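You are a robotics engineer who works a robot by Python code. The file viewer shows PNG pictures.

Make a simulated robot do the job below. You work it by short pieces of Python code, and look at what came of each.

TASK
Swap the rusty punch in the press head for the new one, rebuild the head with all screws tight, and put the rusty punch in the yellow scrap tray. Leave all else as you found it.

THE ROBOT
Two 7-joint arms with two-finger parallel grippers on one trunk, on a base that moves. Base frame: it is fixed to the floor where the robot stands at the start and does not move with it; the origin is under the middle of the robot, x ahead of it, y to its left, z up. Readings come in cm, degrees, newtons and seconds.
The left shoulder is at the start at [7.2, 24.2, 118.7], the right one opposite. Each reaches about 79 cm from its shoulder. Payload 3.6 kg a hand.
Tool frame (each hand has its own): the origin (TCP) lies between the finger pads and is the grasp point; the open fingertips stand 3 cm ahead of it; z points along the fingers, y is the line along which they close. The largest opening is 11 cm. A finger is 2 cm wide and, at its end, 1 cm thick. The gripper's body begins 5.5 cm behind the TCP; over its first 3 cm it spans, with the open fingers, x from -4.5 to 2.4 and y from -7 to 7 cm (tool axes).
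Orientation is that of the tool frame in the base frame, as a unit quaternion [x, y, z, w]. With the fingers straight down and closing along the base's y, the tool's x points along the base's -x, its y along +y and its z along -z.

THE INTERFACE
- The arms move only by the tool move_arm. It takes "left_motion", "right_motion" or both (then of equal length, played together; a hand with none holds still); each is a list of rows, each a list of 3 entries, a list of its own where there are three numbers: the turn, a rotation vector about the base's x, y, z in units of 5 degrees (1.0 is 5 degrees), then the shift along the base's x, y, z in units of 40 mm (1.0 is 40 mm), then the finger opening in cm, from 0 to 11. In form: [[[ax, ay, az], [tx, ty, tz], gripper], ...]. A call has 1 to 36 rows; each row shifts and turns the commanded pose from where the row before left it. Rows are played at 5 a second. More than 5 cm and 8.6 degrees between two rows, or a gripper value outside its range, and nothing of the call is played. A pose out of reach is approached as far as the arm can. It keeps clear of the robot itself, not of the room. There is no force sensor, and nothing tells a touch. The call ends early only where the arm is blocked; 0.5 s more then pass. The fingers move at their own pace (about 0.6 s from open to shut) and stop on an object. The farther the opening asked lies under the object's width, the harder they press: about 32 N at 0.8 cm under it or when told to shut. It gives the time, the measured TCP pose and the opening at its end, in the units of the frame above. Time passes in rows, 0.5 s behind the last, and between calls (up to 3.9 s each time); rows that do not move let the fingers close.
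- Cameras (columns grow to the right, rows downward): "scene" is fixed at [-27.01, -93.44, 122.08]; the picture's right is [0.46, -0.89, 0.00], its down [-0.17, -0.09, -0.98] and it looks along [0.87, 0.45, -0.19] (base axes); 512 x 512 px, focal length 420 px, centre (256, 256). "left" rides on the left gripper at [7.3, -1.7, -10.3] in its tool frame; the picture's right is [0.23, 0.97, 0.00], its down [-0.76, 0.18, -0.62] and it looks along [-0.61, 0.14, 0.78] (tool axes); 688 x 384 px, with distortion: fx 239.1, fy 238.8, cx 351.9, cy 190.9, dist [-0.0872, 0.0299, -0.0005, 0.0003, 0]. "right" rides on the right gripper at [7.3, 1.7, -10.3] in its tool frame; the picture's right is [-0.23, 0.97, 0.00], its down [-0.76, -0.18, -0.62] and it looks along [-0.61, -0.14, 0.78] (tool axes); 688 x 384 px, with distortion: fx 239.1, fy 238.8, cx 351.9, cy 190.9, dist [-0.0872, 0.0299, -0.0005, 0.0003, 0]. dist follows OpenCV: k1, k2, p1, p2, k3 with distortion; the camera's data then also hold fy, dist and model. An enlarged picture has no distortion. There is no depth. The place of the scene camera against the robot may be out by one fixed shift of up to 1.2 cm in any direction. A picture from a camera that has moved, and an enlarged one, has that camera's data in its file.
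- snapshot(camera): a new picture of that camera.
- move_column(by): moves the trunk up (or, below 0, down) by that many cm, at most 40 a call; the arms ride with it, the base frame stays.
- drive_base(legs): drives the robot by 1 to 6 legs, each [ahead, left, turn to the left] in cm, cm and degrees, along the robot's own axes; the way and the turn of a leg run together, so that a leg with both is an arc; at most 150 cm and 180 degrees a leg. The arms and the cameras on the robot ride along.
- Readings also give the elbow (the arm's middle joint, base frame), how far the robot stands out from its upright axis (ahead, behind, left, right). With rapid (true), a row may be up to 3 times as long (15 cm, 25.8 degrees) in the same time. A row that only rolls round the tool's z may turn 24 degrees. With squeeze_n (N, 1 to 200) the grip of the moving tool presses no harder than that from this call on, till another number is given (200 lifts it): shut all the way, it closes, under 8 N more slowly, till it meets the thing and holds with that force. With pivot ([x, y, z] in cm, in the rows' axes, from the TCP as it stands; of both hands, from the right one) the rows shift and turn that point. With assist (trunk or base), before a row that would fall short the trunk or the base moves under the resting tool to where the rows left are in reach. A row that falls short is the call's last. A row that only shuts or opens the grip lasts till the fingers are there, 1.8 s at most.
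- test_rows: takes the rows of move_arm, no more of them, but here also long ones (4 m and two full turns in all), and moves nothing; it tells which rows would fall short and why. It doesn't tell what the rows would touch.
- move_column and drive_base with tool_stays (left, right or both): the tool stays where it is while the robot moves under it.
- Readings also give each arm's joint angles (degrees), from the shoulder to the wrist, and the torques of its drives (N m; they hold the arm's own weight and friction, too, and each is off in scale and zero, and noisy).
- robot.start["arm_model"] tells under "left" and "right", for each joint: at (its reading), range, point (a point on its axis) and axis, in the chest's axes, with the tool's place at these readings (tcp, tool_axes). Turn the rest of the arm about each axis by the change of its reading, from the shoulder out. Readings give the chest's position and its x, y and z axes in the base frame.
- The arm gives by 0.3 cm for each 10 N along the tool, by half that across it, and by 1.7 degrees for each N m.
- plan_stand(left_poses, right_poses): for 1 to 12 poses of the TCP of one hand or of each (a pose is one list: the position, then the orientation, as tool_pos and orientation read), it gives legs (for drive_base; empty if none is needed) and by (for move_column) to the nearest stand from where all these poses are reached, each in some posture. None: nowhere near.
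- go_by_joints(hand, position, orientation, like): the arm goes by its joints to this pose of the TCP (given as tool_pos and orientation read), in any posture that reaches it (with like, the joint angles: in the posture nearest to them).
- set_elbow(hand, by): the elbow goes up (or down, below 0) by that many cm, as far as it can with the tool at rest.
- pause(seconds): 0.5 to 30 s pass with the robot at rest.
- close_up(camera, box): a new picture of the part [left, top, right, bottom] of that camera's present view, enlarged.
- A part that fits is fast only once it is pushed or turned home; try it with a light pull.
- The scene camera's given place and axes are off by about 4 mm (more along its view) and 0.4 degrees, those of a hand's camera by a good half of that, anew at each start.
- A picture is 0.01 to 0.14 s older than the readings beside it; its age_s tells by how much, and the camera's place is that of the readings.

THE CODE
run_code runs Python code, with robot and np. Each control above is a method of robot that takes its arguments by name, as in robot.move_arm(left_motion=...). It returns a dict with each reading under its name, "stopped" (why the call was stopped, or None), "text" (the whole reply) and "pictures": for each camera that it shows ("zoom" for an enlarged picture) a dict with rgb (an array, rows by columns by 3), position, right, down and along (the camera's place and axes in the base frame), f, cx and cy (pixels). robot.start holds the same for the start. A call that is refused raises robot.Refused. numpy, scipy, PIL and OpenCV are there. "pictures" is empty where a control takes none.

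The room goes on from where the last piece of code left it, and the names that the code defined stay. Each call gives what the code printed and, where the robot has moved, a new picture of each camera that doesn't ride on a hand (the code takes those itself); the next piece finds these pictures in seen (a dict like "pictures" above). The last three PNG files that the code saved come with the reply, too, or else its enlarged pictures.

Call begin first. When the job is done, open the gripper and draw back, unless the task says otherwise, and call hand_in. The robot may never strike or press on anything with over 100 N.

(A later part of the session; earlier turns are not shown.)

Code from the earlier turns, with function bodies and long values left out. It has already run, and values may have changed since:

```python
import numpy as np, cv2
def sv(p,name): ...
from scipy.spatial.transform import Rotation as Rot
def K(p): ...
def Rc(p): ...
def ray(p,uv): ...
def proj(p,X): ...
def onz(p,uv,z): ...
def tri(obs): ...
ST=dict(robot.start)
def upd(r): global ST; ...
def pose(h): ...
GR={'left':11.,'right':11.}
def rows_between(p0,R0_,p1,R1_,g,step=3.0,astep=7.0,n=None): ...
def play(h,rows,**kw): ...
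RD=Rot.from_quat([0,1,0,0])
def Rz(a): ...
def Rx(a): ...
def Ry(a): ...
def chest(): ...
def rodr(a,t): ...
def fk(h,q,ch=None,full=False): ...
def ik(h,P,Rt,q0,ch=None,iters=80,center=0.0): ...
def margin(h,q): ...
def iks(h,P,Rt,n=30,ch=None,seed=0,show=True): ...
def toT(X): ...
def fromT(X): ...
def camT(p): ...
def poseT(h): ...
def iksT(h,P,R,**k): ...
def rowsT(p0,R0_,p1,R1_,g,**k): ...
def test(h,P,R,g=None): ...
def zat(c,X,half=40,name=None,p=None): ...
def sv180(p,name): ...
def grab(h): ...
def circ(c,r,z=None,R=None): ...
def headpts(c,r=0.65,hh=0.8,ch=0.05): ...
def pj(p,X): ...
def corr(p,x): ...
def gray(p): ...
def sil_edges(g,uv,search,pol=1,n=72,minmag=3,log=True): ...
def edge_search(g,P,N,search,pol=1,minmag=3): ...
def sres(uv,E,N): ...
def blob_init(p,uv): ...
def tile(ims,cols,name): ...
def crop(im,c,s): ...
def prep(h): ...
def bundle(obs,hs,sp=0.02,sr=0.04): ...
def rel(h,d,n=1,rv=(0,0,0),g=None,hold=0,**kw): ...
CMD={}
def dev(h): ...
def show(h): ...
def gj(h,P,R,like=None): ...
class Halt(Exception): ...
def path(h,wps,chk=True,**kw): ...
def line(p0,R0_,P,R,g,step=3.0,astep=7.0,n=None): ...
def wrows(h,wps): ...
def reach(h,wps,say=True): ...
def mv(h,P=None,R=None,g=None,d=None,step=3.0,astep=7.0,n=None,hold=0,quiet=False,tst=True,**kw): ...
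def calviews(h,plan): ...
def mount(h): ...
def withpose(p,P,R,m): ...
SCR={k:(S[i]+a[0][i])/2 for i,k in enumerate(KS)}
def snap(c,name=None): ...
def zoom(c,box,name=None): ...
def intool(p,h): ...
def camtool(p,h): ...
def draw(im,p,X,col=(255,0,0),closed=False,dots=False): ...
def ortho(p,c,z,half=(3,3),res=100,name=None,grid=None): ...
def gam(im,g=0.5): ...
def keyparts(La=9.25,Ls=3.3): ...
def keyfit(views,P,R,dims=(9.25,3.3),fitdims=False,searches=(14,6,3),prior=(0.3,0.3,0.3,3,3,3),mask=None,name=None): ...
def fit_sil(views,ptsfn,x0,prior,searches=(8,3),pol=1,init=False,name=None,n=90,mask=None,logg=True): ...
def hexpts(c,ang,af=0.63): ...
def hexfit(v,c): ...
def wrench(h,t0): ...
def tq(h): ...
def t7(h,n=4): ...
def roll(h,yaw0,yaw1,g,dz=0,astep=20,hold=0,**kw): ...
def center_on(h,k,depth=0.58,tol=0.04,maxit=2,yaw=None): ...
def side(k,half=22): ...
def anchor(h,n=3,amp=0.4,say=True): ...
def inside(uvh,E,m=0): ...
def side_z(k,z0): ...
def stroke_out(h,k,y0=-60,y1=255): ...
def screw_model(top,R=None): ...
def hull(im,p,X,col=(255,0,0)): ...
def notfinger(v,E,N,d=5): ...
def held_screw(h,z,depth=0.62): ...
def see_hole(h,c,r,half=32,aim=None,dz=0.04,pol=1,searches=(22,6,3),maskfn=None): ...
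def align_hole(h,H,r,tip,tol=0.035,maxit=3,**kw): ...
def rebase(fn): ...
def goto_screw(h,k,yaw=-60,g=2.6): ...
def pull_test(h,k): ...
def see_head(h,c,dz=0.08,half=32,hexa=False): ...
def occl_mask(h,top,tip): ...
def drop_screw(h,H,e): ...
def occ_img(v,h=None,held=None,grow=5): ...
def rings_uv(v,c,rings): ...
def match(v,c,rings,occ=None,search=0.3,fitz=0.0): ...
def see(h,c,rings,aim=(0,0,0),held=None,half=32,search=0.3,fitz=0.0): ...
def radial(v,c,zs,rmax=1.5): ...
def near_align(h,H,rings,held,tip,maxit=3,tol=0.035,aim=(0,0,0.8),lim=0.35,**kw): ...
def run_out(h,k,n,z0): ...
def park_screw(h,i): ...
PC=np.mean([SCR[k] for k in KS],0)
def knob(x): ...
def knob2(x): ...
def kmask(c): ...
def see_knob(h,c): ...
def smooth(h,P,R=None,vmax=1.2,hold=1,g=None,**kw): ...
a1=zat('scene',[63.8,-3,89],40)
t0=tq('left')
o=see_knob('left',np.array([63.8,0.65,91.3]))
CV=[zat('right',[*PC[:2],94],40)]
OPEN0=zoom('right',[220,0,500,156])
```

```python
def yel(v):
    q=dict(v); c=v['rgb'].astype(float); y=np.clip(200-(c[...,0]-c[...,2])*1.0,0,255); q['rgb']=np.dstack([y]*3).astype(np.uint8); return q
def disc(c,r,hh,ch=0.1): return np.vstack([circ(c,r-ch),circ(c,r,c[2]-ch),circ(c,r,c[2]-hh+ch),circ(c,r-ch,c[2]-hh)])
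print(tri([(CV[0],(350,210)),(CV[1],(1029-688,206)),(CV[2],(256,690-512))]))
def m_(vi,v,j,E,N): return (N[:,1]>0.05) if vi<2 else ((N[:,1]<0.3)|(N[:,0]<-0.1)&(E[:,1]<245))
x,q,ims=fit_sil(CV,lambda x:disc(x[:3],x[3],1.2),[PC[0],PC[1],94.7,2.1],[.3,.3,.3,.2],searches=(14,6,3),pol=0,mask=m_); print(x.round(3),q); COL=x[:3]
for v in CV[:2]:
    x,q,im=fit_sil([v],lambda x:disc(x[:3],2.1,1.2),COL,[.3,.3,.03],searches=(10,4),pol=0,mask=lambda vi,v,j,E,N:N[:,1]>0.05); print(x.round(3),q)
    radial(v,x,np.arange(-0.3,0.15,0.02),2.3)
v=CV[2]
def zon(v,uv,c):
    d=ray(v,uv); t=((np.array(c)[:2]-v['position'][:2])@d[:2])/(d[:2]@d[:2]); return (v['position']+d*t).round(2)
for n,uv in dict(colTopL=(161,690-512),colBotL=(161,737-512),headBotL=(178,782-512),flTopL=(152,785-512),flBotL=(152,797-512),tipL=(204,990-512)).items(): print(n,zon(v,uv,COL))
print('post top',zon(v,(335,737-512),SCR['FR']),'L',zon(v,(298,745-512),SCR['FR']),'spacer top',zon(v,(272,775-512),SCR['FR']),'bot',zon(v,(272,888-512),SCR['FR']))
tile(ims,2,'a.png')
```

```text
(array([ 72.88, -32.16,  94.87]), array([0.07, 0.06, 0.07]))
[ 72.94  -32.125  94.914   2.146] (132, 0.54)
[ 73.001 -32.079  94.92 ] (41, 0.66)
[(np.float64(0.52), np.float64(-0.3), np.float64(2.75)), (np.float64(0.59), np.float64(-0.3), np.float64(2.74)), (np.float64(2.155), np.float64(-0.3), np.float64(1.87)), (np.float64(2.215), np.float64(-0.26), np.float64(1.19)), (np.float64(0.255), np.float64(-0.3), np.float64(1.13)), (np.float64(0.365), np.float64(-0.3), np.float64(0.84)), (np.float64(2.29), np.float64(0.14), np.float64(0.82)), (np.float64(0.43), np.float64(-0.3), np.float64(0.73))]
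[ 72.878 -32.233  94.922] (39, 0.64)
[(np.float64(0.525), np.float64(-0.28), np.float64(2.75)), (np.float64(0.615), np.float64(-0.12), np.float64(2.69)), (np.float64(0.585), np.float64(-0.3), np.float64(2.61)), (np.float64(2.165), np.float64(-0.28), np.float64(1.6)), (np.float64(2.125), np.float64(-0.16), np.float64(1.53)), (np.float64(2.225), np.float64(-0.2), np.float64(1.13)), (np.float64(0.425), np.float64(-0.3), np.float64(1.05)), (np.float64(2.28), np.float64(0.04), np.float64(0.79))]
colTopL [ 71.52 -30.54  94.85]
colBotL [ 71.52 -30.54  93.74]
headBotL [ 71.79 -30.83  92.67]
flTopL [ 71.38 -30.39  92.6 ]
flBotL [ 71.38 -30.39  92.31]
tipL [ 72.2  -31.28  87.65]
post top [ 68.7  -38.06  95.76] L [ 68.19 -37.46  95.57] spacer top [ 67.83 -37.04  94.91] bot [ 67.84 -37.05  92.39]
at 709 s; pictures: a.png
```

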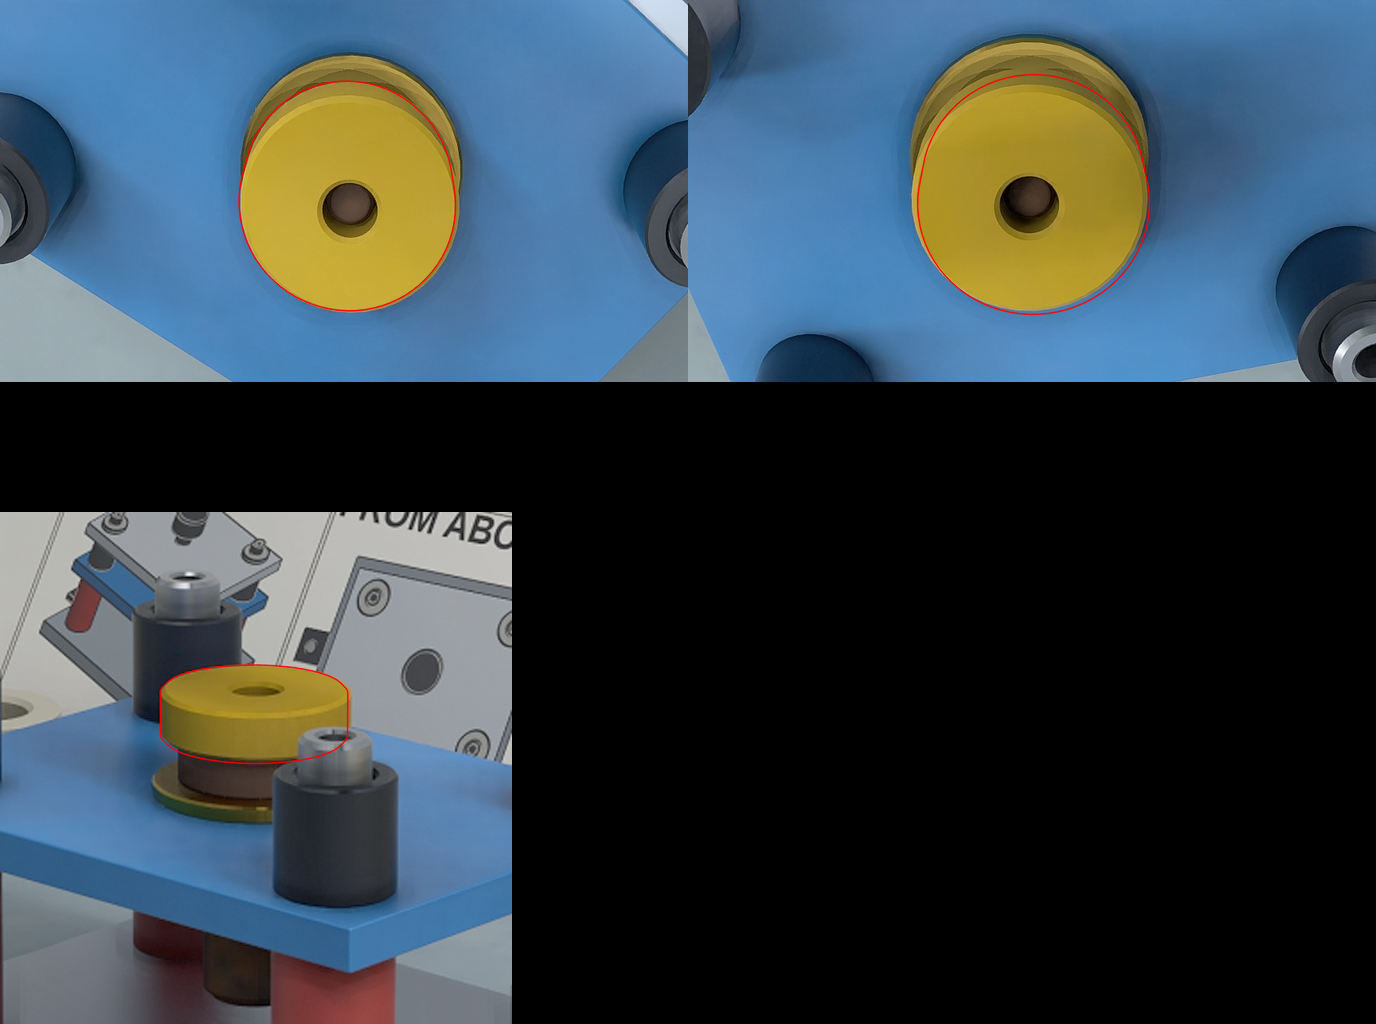

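```python
COL=np.array([72.95,-32.16,94.9]); RC=[(2.15,-0.1),(2.05,0),(0.61,0),(0.52,-0.09)]
mv('right',[COL[0],COL[1],99.5],RD,g=5.8,hold=1)
o=see('right',COL,RC,half=42); print(o['q'],o['x'].round(2),o['rel'].round(2)); radial(o['z'],o['x'],np.arange(-0.2,0.11,0.02),2.3); ims=[o['im']]
for zt in (-2.8,-1.95):
    e=o['rel']-[0,0,zt]; assert np.hypot(*e[:2])<0.4; mv('right',d=e,step=0.7,hold=1,quiet=True,tst=False)
    o=see('right',COL,RC,half=46); print(o['q'],o['x'].round(2),o['rel'].round(2)); ims.append(o['im'])
ims.append(zat('scene',[*PC[:2],94],24)['rgb']); tile(ims,2,'a.png')
```

```text
right cmd [ 72.95 -32.16  99.5 ] rpy [0. 0. 0.] dev [-0.11  0.12  0.1 ] [ 0.  -0.1 -0. ] w 5.8 q [92, 14, -107, 80, 115, -86, 92]
(np.float64(1.71), np.float64(1.03)) [ 72.73 -32.11  94.9 ] [ 0.06 -0.14 -4.4 ]
[(np.float64(0.54), np.float64(-0.12), np.float64(4.35)), (np.float64(0.605), np.float64(0.04), np.float64(2.05)), (np.float64(2.145), np.float64(-0.12), np.float64(1.93)), (np.float64(2.045), np.float64(-0.04), np.float64(1.36)), (np.float64(0.445), np.float64(0.08), np.float64(1.31)), (np.float64(0.225), np.float64(-0.2), np.float64(1.09)), (np.float64(0.3), np.float64(-0.04), np.float64(0.87)), (np.float64(0.45), np.float64(-0.2), np.float64(0.87))]
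(np.float64(1.61), np.float64(1.14)) [ 72.91 -32.1   94.9 ] [ 0.04  0.07 -3.06]
(np.float64(1.64), np.float64(1.17)) [ 72.87 -32.2   94.9 ] [-0.07  0.06 -1.97]
at 712 s; pictures: scene, a.png
```

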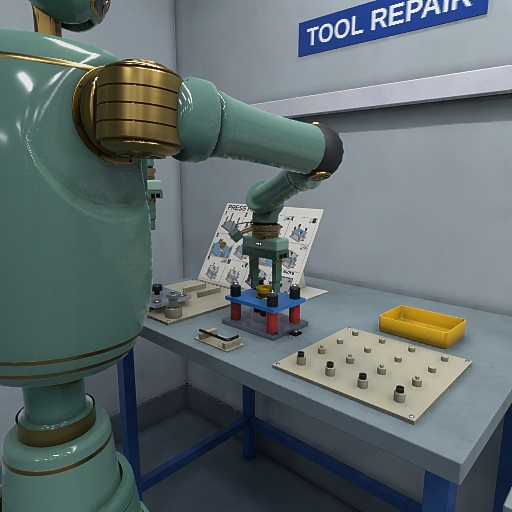

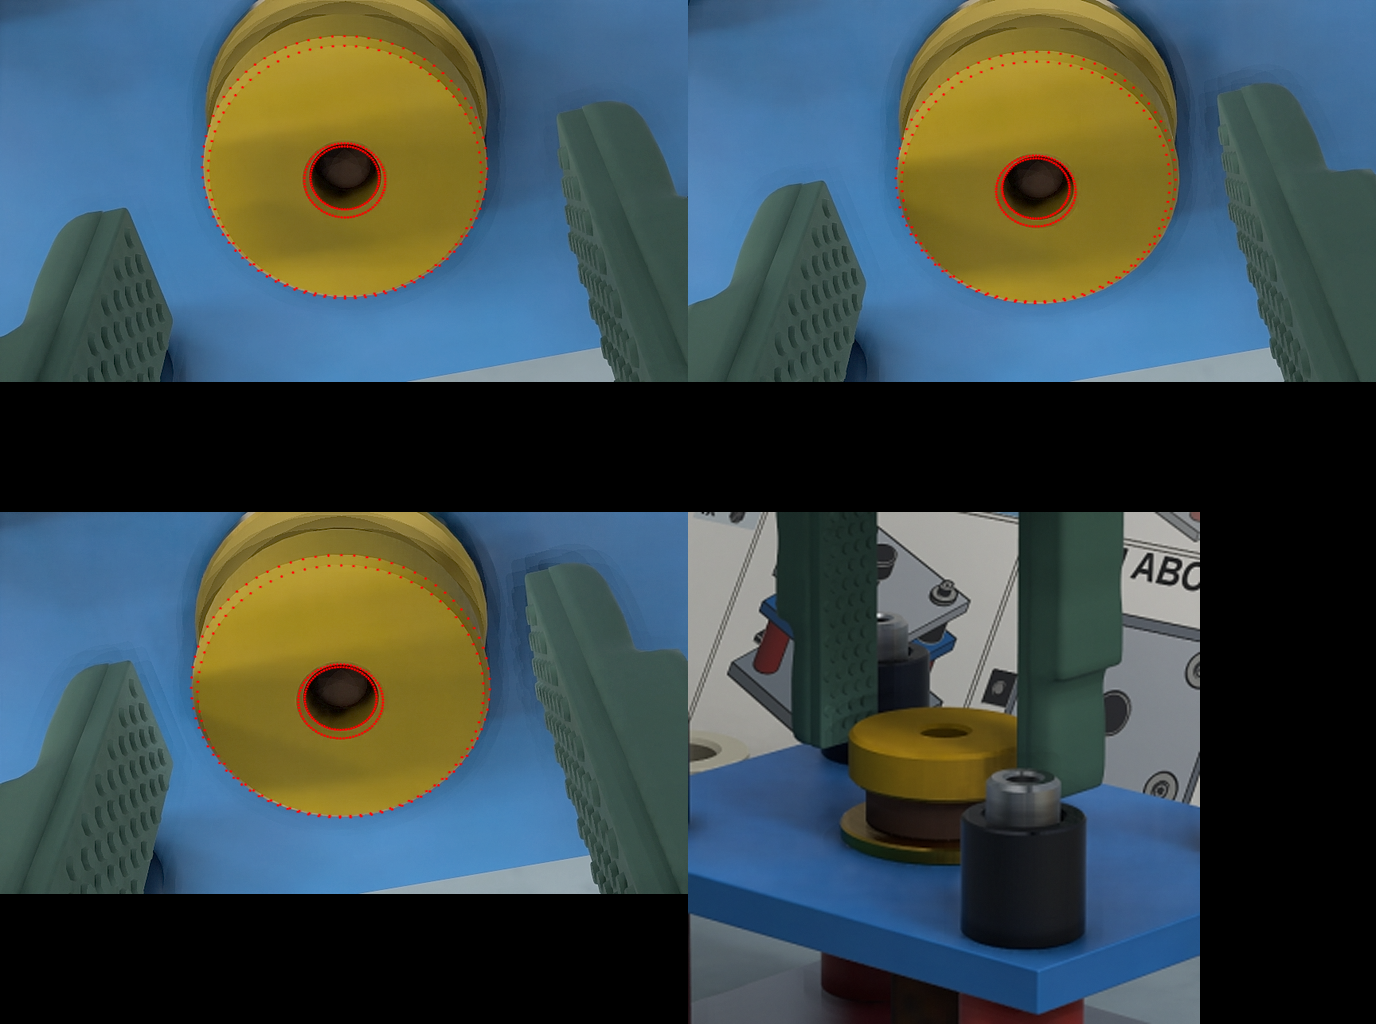

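```python
RC=[(2.145,-0.12),(2.045,-0.02),(0.605,0.0),(0.54,-0.11)]
mv('right',d=[-0.04,0.04,-0.3],hold=1,quiet=True,tst=False); o=see('right',COL,RC,half=46); print(o['q'],o['rel'].round(2)); t0=tq('right')
mv('right',g=0,hold=4); o=see('right',COL,RC,half=46); print(o['q'],o['rel'].round(2)); COLREL=o['rel']; COLGRIP=CMD['right']
ims=[]
for dz in (0.3,0.8,2.0):
    mv('right',d=[0,0,dz],step=0.25,hold=1,quiet=True); w=wrench('right',t0); print(w); ims.append(zat('scene',[*PC[:2],94.5],24)['rgb'])
    if w[2]>15: break
ims.append(zat('right',[*PC[:2],95.5],50)['rgb']); tile(ims,2,'a.png')
```

```text
(np.float64(2.13), np.float64(1.76)) [-0.01  0.05 -1.65]
right cmd [ 73.   -32.2   96.49] rpy [0. 0. 0.] dev [ 0.06 -0.11  0.17] [-0.1 -0.1 -0. ] w 4.27 q [88, 14, -108, 78, 112, -84, 90]
(np.float64(1.79), np.float64(1.88)) [-0.01 -0.01 -1.72]
[ 3.4   2.   -0.4  -0.35  0.66  0.06]
[ 1.7   0.7  -0.1  -0.1   0.46  0.08]
[-0.7  -2.8  -0.1   0.7  -0.2   0.09]
at 718 s; pictures: scene, a.png
```

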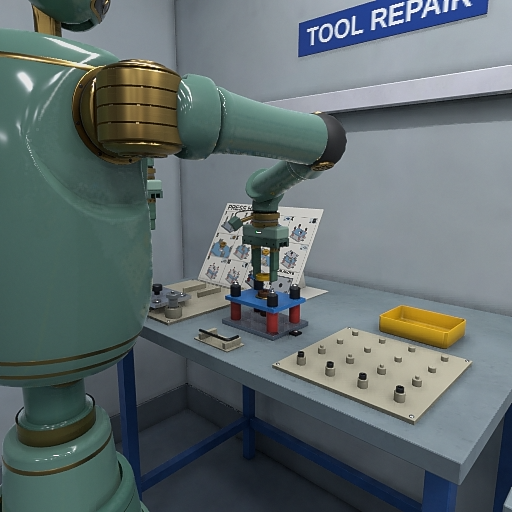

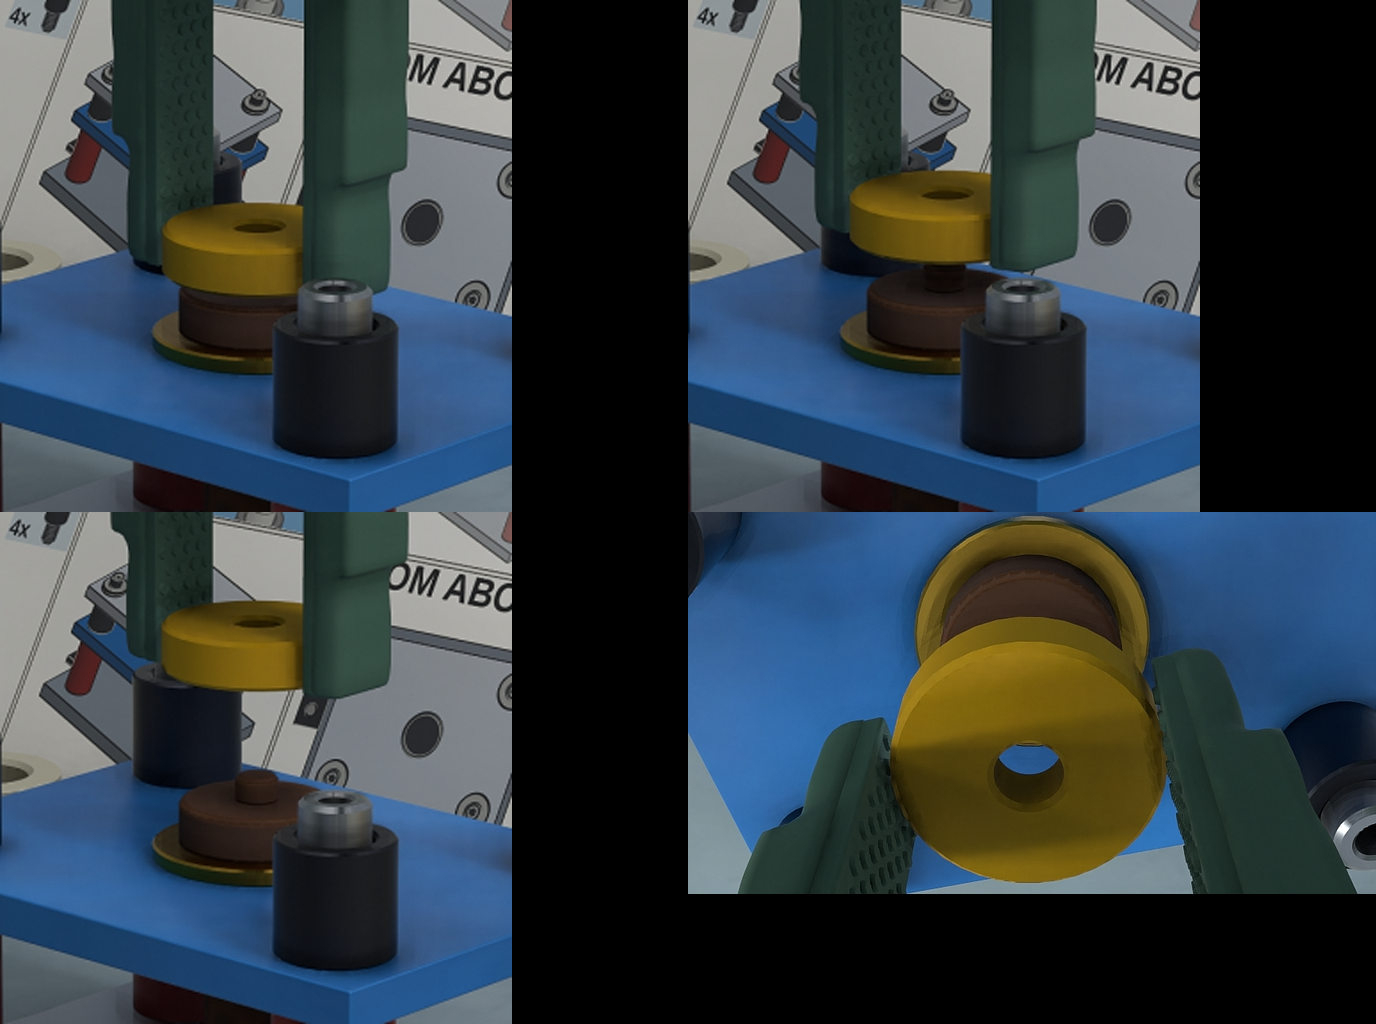

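```python
mv('right',d=[0,0,6],step=1.5,quiet=True); smooth('right',[64,-60,110],vmax=2.5)
SP=np.array([84.2,-11.9,88.5]); NP=np.array([60.3,-11.5,92.0])
mv('left',[62,-11.5,103],RD,g=6,hold=1); NV=[zat('left',NP-[0,0,1.5],45)]
mv('left',[60,-11.5,101],Rz(-70)*RD,hold=1); NV.append(zat('left',NP-[0,0,1.5],45)); NV.append(zat('scene',NP-[0,0,2],22))
print(reach('left',line(*CMD['left'],[81,-11.9,100],RD,6)+line(np.array([81,-11.9,100]),RD,[84.2,-11.9,104],RD,6)+line(np.array([84.2,-11.9,104]),RD,[84.2,-11.9,93],RD,6)))
mv('left',[80,-11.9,100],Rz(-70)*RD,hold=1); HV=[zat('left',SP,45)]
mv('left',[80,-11.9,98],RD,hold=1); HV.append(zat('left',SP,45)); HV.append(zat('scene',SP,22))
tile([v['rgb'] for v in NV],2,'a.png'); tile([v['rgb'] for v in HV],2,'b.png')
```

```text
left cmd [ 62.  -11.5 103. ] rpy [-0.  0. -0.] dev [-0.18  0.04  0.03] [ 0.  -0.2 -0.3] w 5.97 q [81, 42, -90, 119, 111, -106, 111]
left cmd [ 60.  -11.5 101. ] rpy [  0.   0. -70.] dev [-0.02  0.14  0.07] [ 0.1 -0.1 -0.3] w 5.97 q [72, 42, -84, 122, 108, -112, 44]
True
left cmd [ 80.  -11.9 100. ] rpy [  0.   0. -70.] dev [ 0.05 -0.07  0.03] [ 0.2  0.  -0.1] w 5.97 q [75, 20, -76, 65, 106, -109, 8]
left cmd [ 80.  -11.9  98. ] rpy [0. 0. 0.] dev [ 0.02 -0.1   0.02] [ 0.2  0.  -0.4] w 5.97 q [76, 20, -81, 64, 106, -103, 74]
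at 732 s; pictures: scene, a.png, b.png
```

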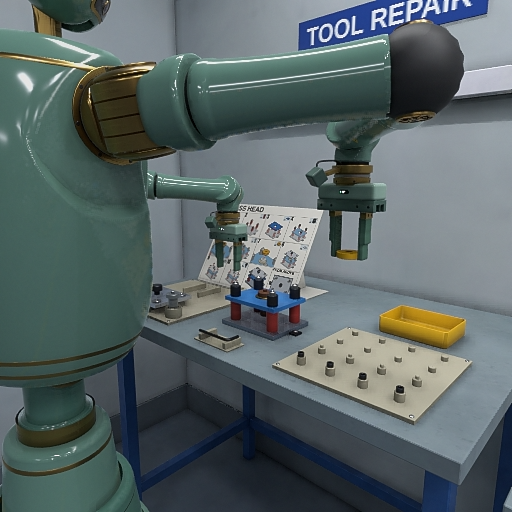

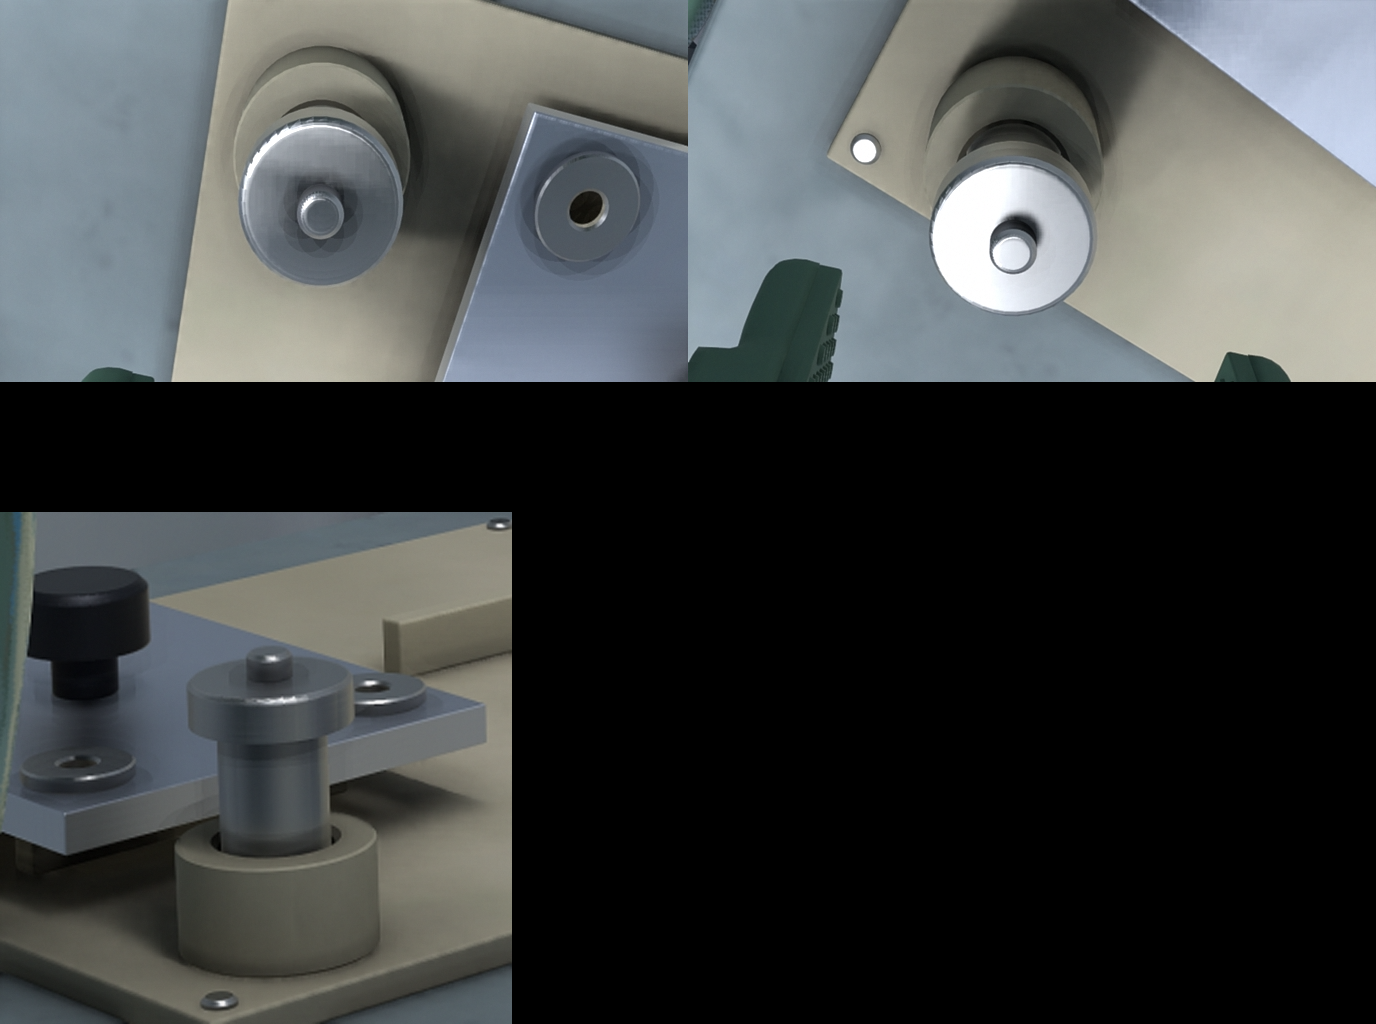

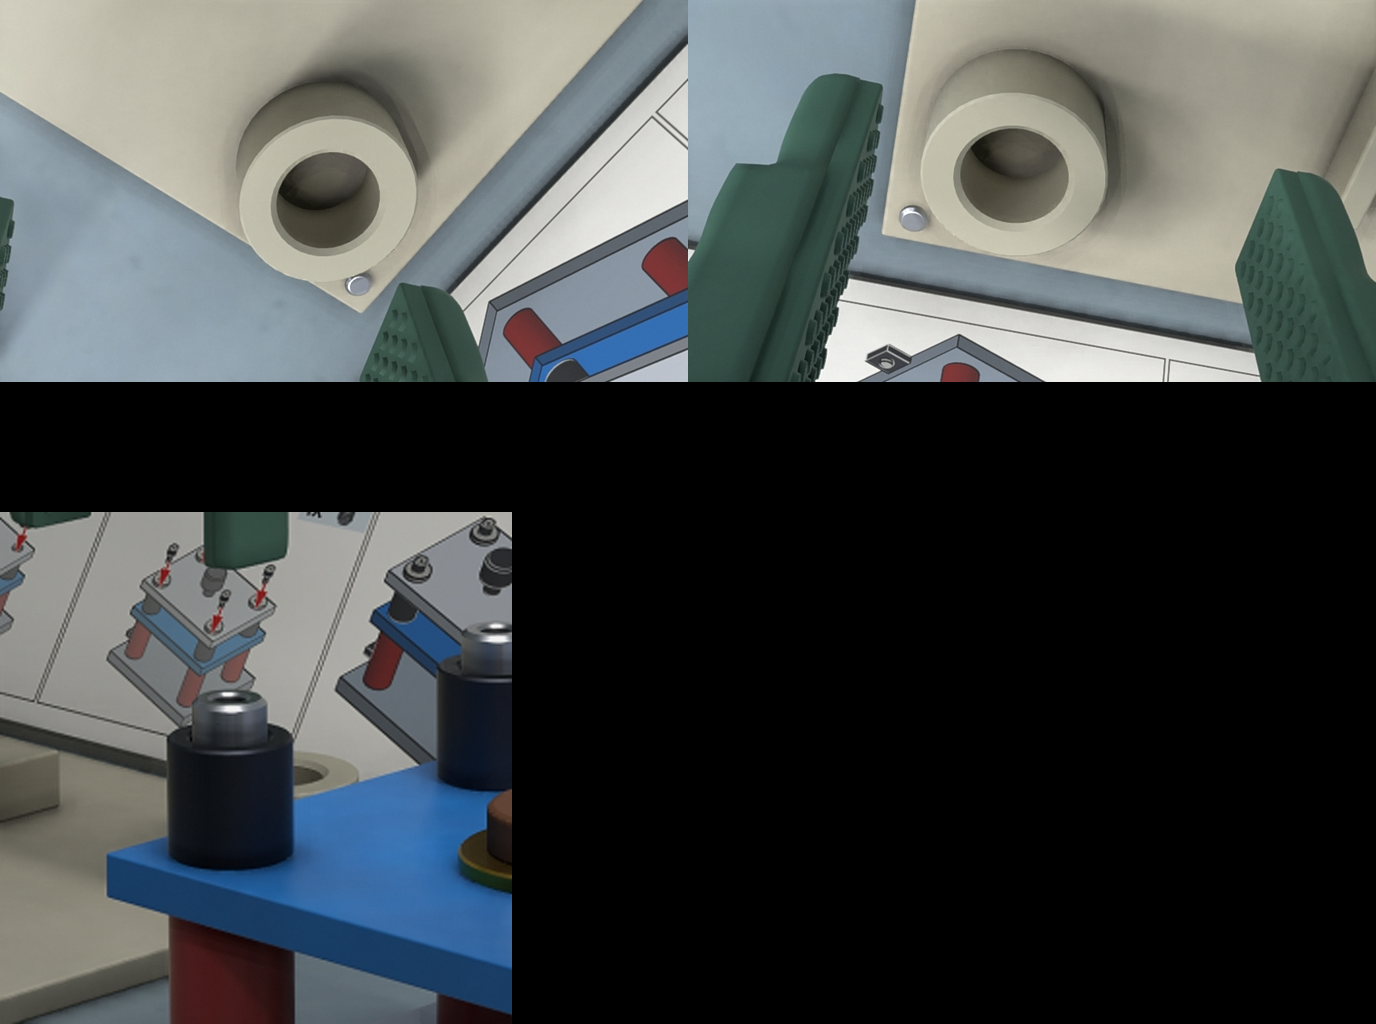

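```python
c0=tri([(HV[0],(328,200)),(HV[1],(1014-688,174))]); print(c0)
x,q,ims=fit_sil(HV[:2],lambda x:circ(x[:3],x[3]),[*c0[0],1.27],[.3,.3,.3,.1],searches=(8,3)); print(x.round(3),q); SP=x[:3]; radial(HV[1],SP,np.arange(-0.1,0.25,0.02),2.3)
print('pin top',tri([(NV[0],(320,214)),(NV[1],(1013-688,253)),(NV[2],(270,656-512))]))
NPc=tri([(NV[0],(320,214)),(NV[1],(1013-688,253))])[0]
for n,uv in dict(headTopL=(187,686-512),headBotL=(188,727-512),headTopR=(353,680-512),shL=(217,745-512),shR=(327,742-512),shLb=(221,848-512),shRb=(331,845-512),holdL=(175,845-512),holdR=(377,835-512)).items(): print(n,zon(NV[2],uv,NPc))
mv('left',[78,-14,104],RD,quiet=True); mv('left',[PC[0],PC[1],104],RD,g=5.2,quiet=True); mv('left',[PC[0],PC[1],99.5],RD,hold=1)
z=zat('left',[*PC[:2],93.3],42); PIN=np.array([72.95,-32.2,93.65]); RP=[(1.8,-0.1),(1.7,0),(0.5,0.5),(0.38,0.6)]
o=see('left',PIN,RP,half=42); print(o['q'],o['x'].round(2),o['rel'].round(2)); radial(o['z'],o['x'],np.arange(-1.3,0.7,0.05),2.5); tile([o['im'],gam(z['rgb'])],2,'a.png')
```

```text
(array([ 84.35, -12.37,  87.58]), array([0.03, 0.03]))
[ 84.323 -12.369  87.748   1.29 ] (180, 0.81)
[(np.float64(1.295), np.float64(-0.04), np.float64(3.21)), (np.float64(2.23), np.float64(0.02), np.float64(1.86)), (np.float64(1.405), np.float64(0.2), np.float64(1.76)), (np.float64(1.45), np.float64(0.12), np.float64(1.56)), (np.float64(0.2), np.float64(0.14), np.float64(0.34)), (np.float64(0.2), np.float64(-0.1), np.float64(0.3)), (np.float64(0.29), np.float64(-0.1), np.float64(0.23)), (np.float64(0.815), np.float64(-0.1), np.float64(0.19))]
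pin top (array([ 60.23, -12.09,  92.64]), array([0.04, 0.07, 0.11]))
headTopL [ 58.85 -11.11  92.11]
headBotL [ 58.83 -11.1   91.19]
headTopR [ 61.71 -13.23  92.05]
shL [ 59.33 -11.45  90.74]
shR [ 61.23 -12.86  90.66]
shLb [ 59.32 -11.44  88.38]
shRb [ 61.23 -12.86  88.3 ]
holdL [ 58.51 -10.88  88.53]
holdR [ 62.02 -13.49  88.47]
left cmd [ 72.98 -32.16  99.5 ] rpy [0. 0. 0.] dev [ 0.14 -0.08 -0.03] [ 0.  -0.1 -0.3] w 5.25 q [79, -3, -88, 61, 108, -103, 97]
(np.float64(1.26), np.float64(1.25)) [ 73.   -32.16  93.65] [-0.08 -0.05 -5.88]
[(np.float64(2.43), np.float64(-1.15), np.float64(2.02)), (np.float64(0.505), np.float64(0.5), np.float64(1.9)), (np.float64(1.945), np.float64(-0.25), np.float64(1.36)), (np.float64(2.075), np.float64(-0.75), np.float64(1.35)), (np.float64(1.8), np.float64(0.0), np.float64(1.29)), (np.float64(1.765), np.float64(-0.05), np.float64(1.27)), (np.float64(2.08), np.float64(-0.5), np.float64(1.21)), (np.float64(2.05), np.float64(-0.45), np.float64(1.19))]
at 736 s; pictures: scene, a.png
```

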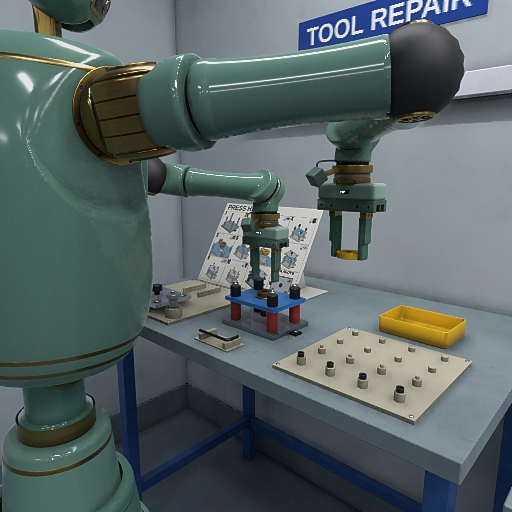

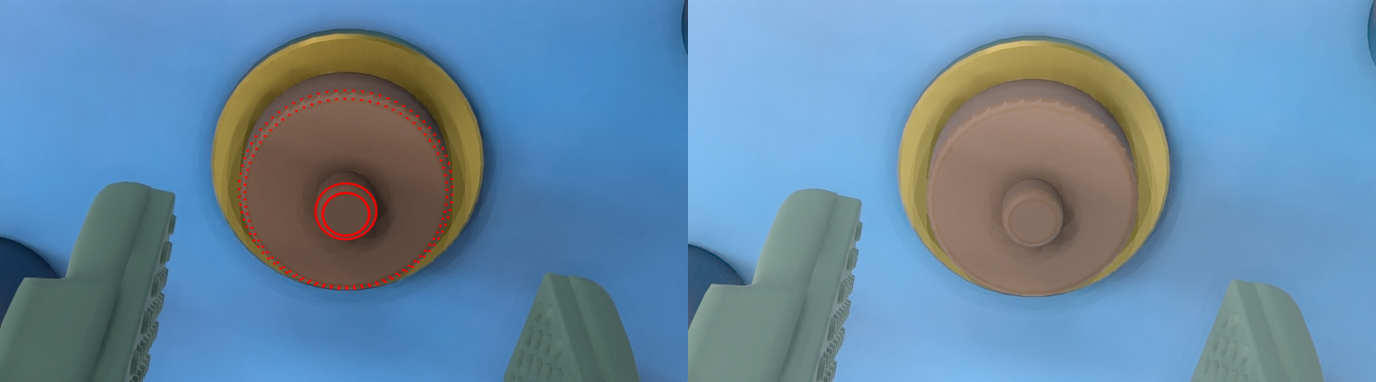

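```python
RP=[(1.8,-0.08),(1.8,-1.0,1),(0.505,0.5),(0.38,0.62)]
for zt in (-3.2,-2.2):
    e=o['rel']-[0,0,zt]; assert np.hypot(*e[:2])<0.4; mv('left',d=e,step=0.7,hold=1,quiet=True,tst=False)
    o=see('left',PIN,RP,half=44); print(o['q'],o['x'].round(2),o['rel'].round(2))
ims=[o['im'],zat('scene',[*PC[:2],93],24)['rgb']]; tile(ims,2,'a.png'); show('left')
```

```text
(np.float64(1.27), np.float64(1.23)) [ 72.87 -32.16  93.65] [-0.06  0.03 -3.18]
(np.float64(1.38), np.float64(1.47)) [ 73.02 -32.22  93.65] [ 0.16  0.09 -2.17]
left cmd [ 72.84 -32.18  95.84] rpy [0. 0. 0.] dev [ 0.06 -0.17 -0.1 ] [ 0.  -0.1 -0.3] w 5.25 q [75, -5, -88, 58, 103, -99, 93]
at 738 s; pictures: scene, a.png
```

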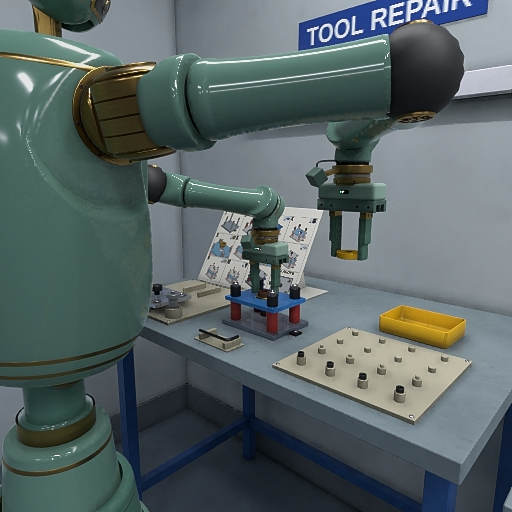

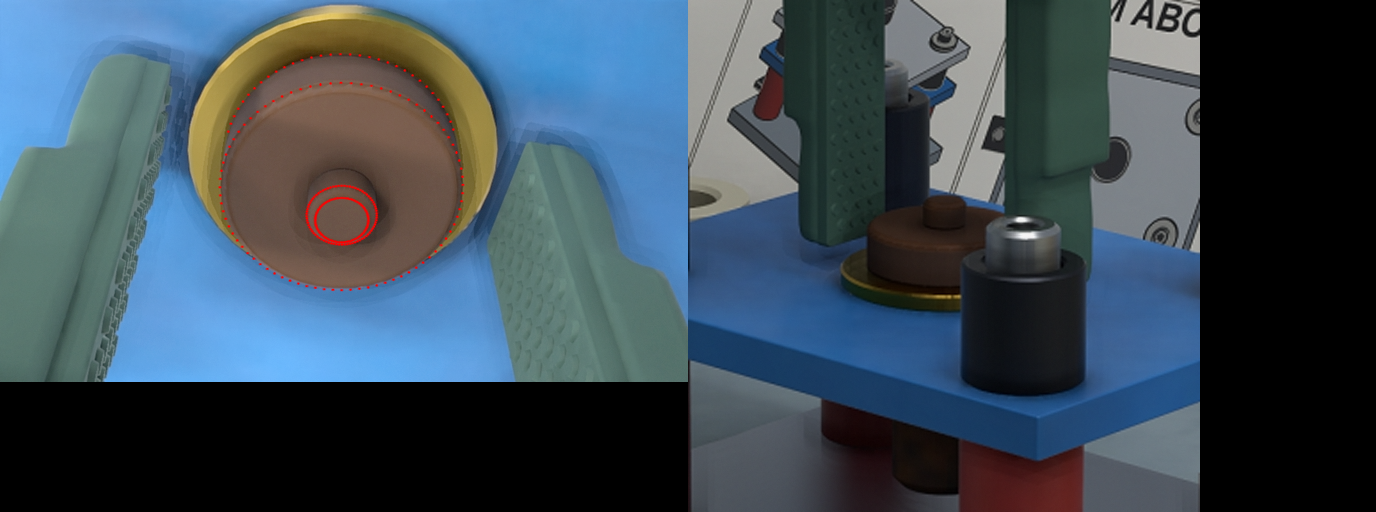

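```python
mv('left',d=[0.12,0.07,0.06],hold=1,quiet=True,tst=False); mv('left',g=4.1,hold=2); t0=tq('left')
o=see('left',PIN,RP,half=44); print(o['q'],o['rel'].round(2))
assert ST['left_width']<4.3
mv('left',g=0,hold=3); o=see('left',PIN,RP,half=44); print(o['q'],o['rel'].round(2)); PUNREL=o['rel']; PUNGRIP=CMD['left']
ims=[]
for dz in (0.35,0.8):
    mv('left',d=[0,0,dz],step=0.2,hold=1,quiet=True); w=wrench('left',t0); print(w); ims.append(zat('scene',[*PC[:2],93],24)['rgb'])
    if w[2]>15: break
tile(ims,2,'a.png')
```

```text
left cmd [ 72.96 -32.11  95.9 ] rpy [0. 0. 0.] dev [ 0.07 -0.09 -0.16] [ 0.  -0.1 -0.3] w 4.19 q [75, -5, -88, 58, 103, -99, 93]
(np.float64(1.29), np.float64(1.32)) [ 0.02 -0.01 -2.21]
left cmd [ 72.96 -32.11  95.9 ] rpy [0. 0. 0.] dev [ 0.03 -0.05 -0.13] [ 0.  -0.1 -0.3] w 3.53 q [75, -5, -88, 58, 103, -99, 93]
(np.float64(1.23), np.float64(1.31)) [ 0.05  0.01 -2.24]
[-0.8   1.8   3.5  -0.36 -0.22  0.03]
[ 3.   -0.1   2.3   0.1   0.55 -0.08]
at 742 s; pictures: scene, a.png
```

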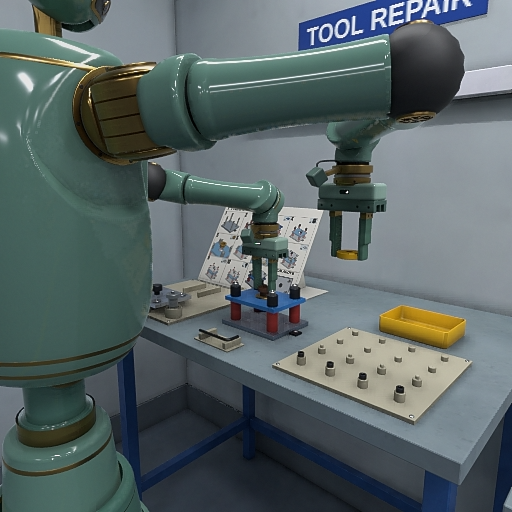

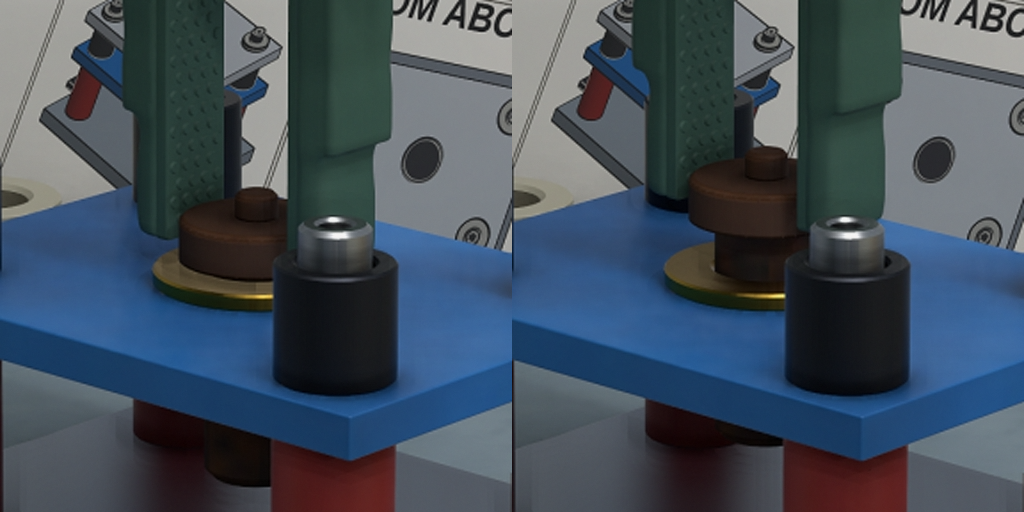

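```python
ims=[]
for dz in (2.0,2.6,4.5):
    mv('left',d=[0,0,dz],step=0.35,hold=1,quiet=True); w=wrench('left',t0); print(w,CMD['left'][0]); s=zat('scene',[*PC[:2],CMD['left'][0][2]-7],34); ims.append(s['rgb'])
    if w[2]>15: break
ZP=zat('left',[*PC[:2],96],48); ims.append(gam(ZP['rgb'],0.7)); tile(ims,2,'a.png')
```

```text
[ 2.8  -0.4   3.8   0.1   0.58  0.03] [ 72.9639872  -32.11193731  99.04885474]
[ 4.4  -0.8   2.9   0.12  0.89 -0.04] [ 72.9639872  -32.11193731 101.64885474]
[ 4.2  -0.7   4.7   0.14  0.78 -0.  ] [ 72.9639872  -32.11193731 106.14885474]
at 749 s; pictures: scene, a.png
```

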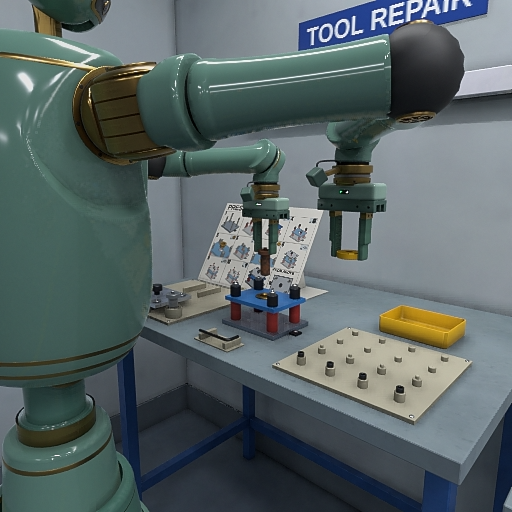

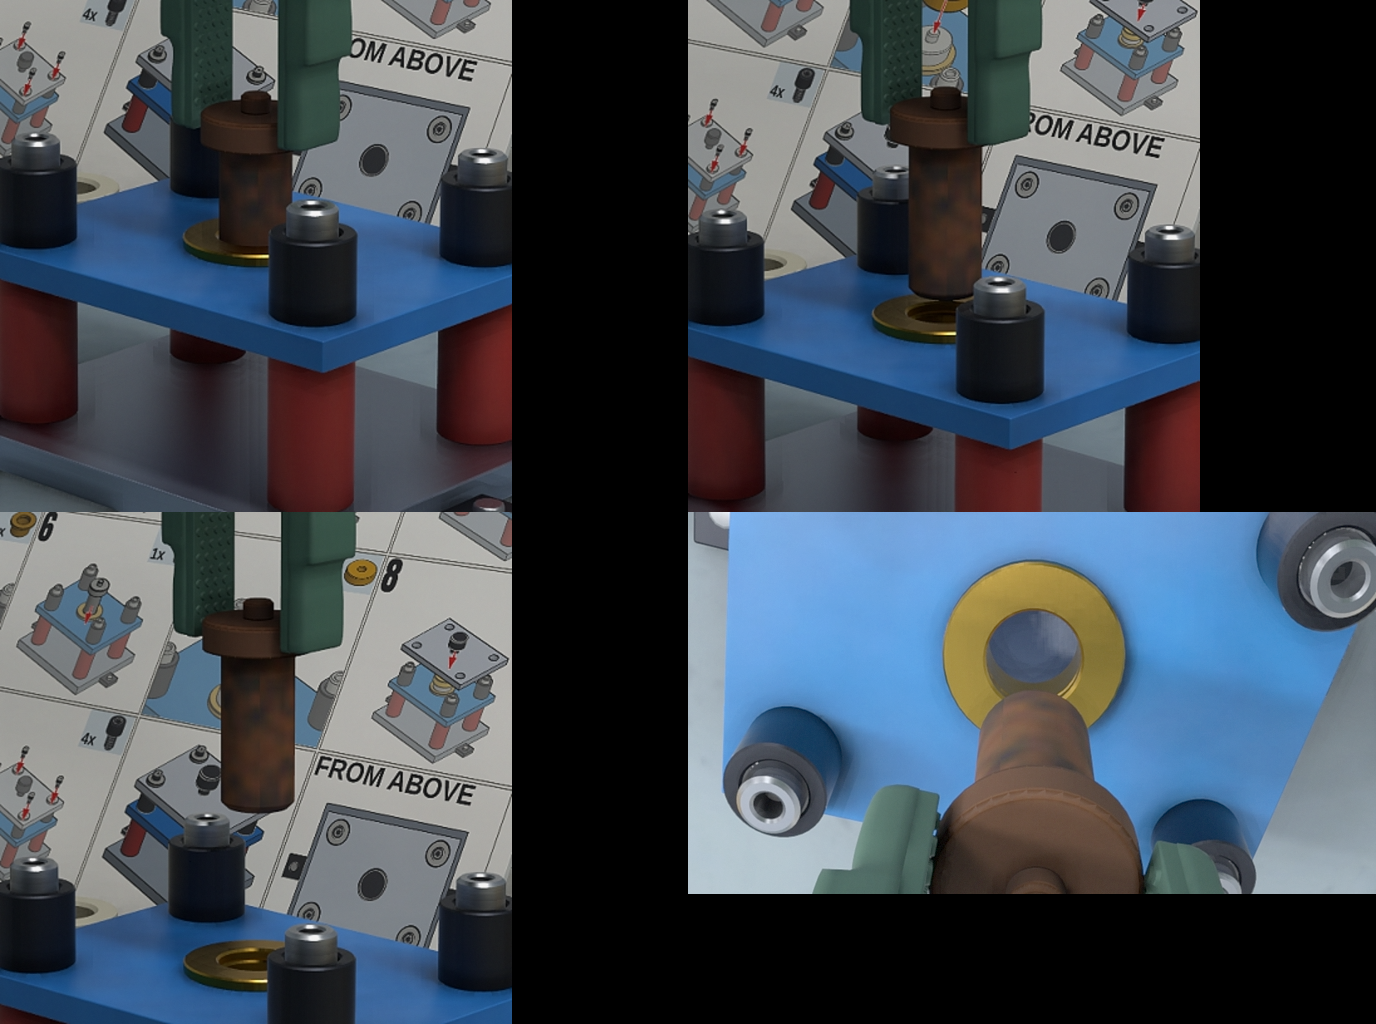

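```python
BU=np.array([72.98,-32.17,92.65])
def punch_model(top,R):
    hd=np.vstack([circ([0,0,0],1.72),circ([0,0,-0.08],1.8),circ([0,0,-1.0],1.8)])
    sh=np.vstack([circ([0,0,-1.0],1.19),circ([0,0,-6.0],1.19),circ([0,0,-6.2],0.99)])
    return [R.apply(hd)+top,R.apply(sh)+top]
def held_punch(h,z,zt,pol=0,x0=None):
    t=dict(z); t.pop('_R'); t=intool(t,h)
    def mdl(x): return punch_model([x[0],x[1],zt+x[2]],Ry(x[3])*Rx(x[4])*Rx(180))
    x0=np.zeros(5) if x0 is None else x0
    def mask(vi,v,j,E,N):
        ok=notfinger(v,E,N)&notfinger(v,E,N,-5); other=pj(v,mdl(x0)[1-j]); return ok&~inside(other,E,6)
    x,q,ims=fit_sil([t],mdl,x0,[.15,.04,.05,2,1.0],searches=(10,5,3),mask=mask,pol=pol,n=160)
    R=Ry(x[3])*Rx(x[4]); top=np.array([x[0],x[1],zt+x[2]])
    return top,top+R.apply([0,0,6.2]),x,q,ims[0],mdl(x)
z=zat('left',[*PC[:2],101],52); top,tip,x,q,im,held=held_punch('left',z,2.24); print(top.round(2),tip.round(2),x.round(2),q)
RB=[(2.38,-0.06),(1.23,-0.1),(1.33,0)]
o=see('left',BU,RB,(0,0,2),held,half=40); print(o['q'],o['x'].round(2)); radial(o['z'],o['x'],np.arange(-0.4,0.15,0.02),2.5)
tile([im,o['im']],2,'a.png')
smooth('left',[SP[0],SP[1],106.1],vmax=2.0); smooth('left',[SP[0],SP[1],99.5],vmax=1.2); show('left')
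RS=[(1.295,-0.04),(2.23,0.02),(1.43,0.1)]
o=see('left',SP,RS,(0,0,2),held,half=40,search=0.5); print(o['q'],o['x'].round(2),(o['rel']-CMD['left'][1].apply(tip)).round(2)); tile([o['im'],zat('scene',SP+[0,0,4],30)['rgb']],2,'b.png')
```

```text
[-0.11  0.03  2.39] [-0.07  0.01  8.59] [-0.11  0.03  0.15  0.41  0.16] (148, 0.99)
(np.float64(1.53), np.float64(1.31)) [ 72.99 -32.11  92.65]
[(np.float64(1.325), np.float64(0.02), np.float64(1.91)), (np.float64(2.405), np.float64(-0.28), np.float64(1.81)), (np.float64(2.415), np.float64(-0.18), np.float64(1.8)), (np.float64(1.275), np.float64(-0.22), np.float64(1.71)), (np.float64(2.395), np.float64(-0.04), np.float64(1.58)), (np.float64(1.24), np.float64(-0.08), np.float64(1.47)), (np.float64(2.48), np.float64(0.12), np.float64(1.45)), (np.float64(2.375), np.float64(-0.16), np.float64(1.45))]
left cmd [ 84.32 -12.37  99.5 ] rpy [0. 0. 0.] dev [ 0.07 -0.04  0.09] [ 0.   0.  -0.4] w 3.53 q [79, 11, -78, 43, 106, -103, 64]
(np.float64(1.61), np.float64(2.08)) [ 84.38 -12.29  87.75] [-0.09  0.12 -3.26]
at 755 s; pictures: scene, a.png, b.png
```

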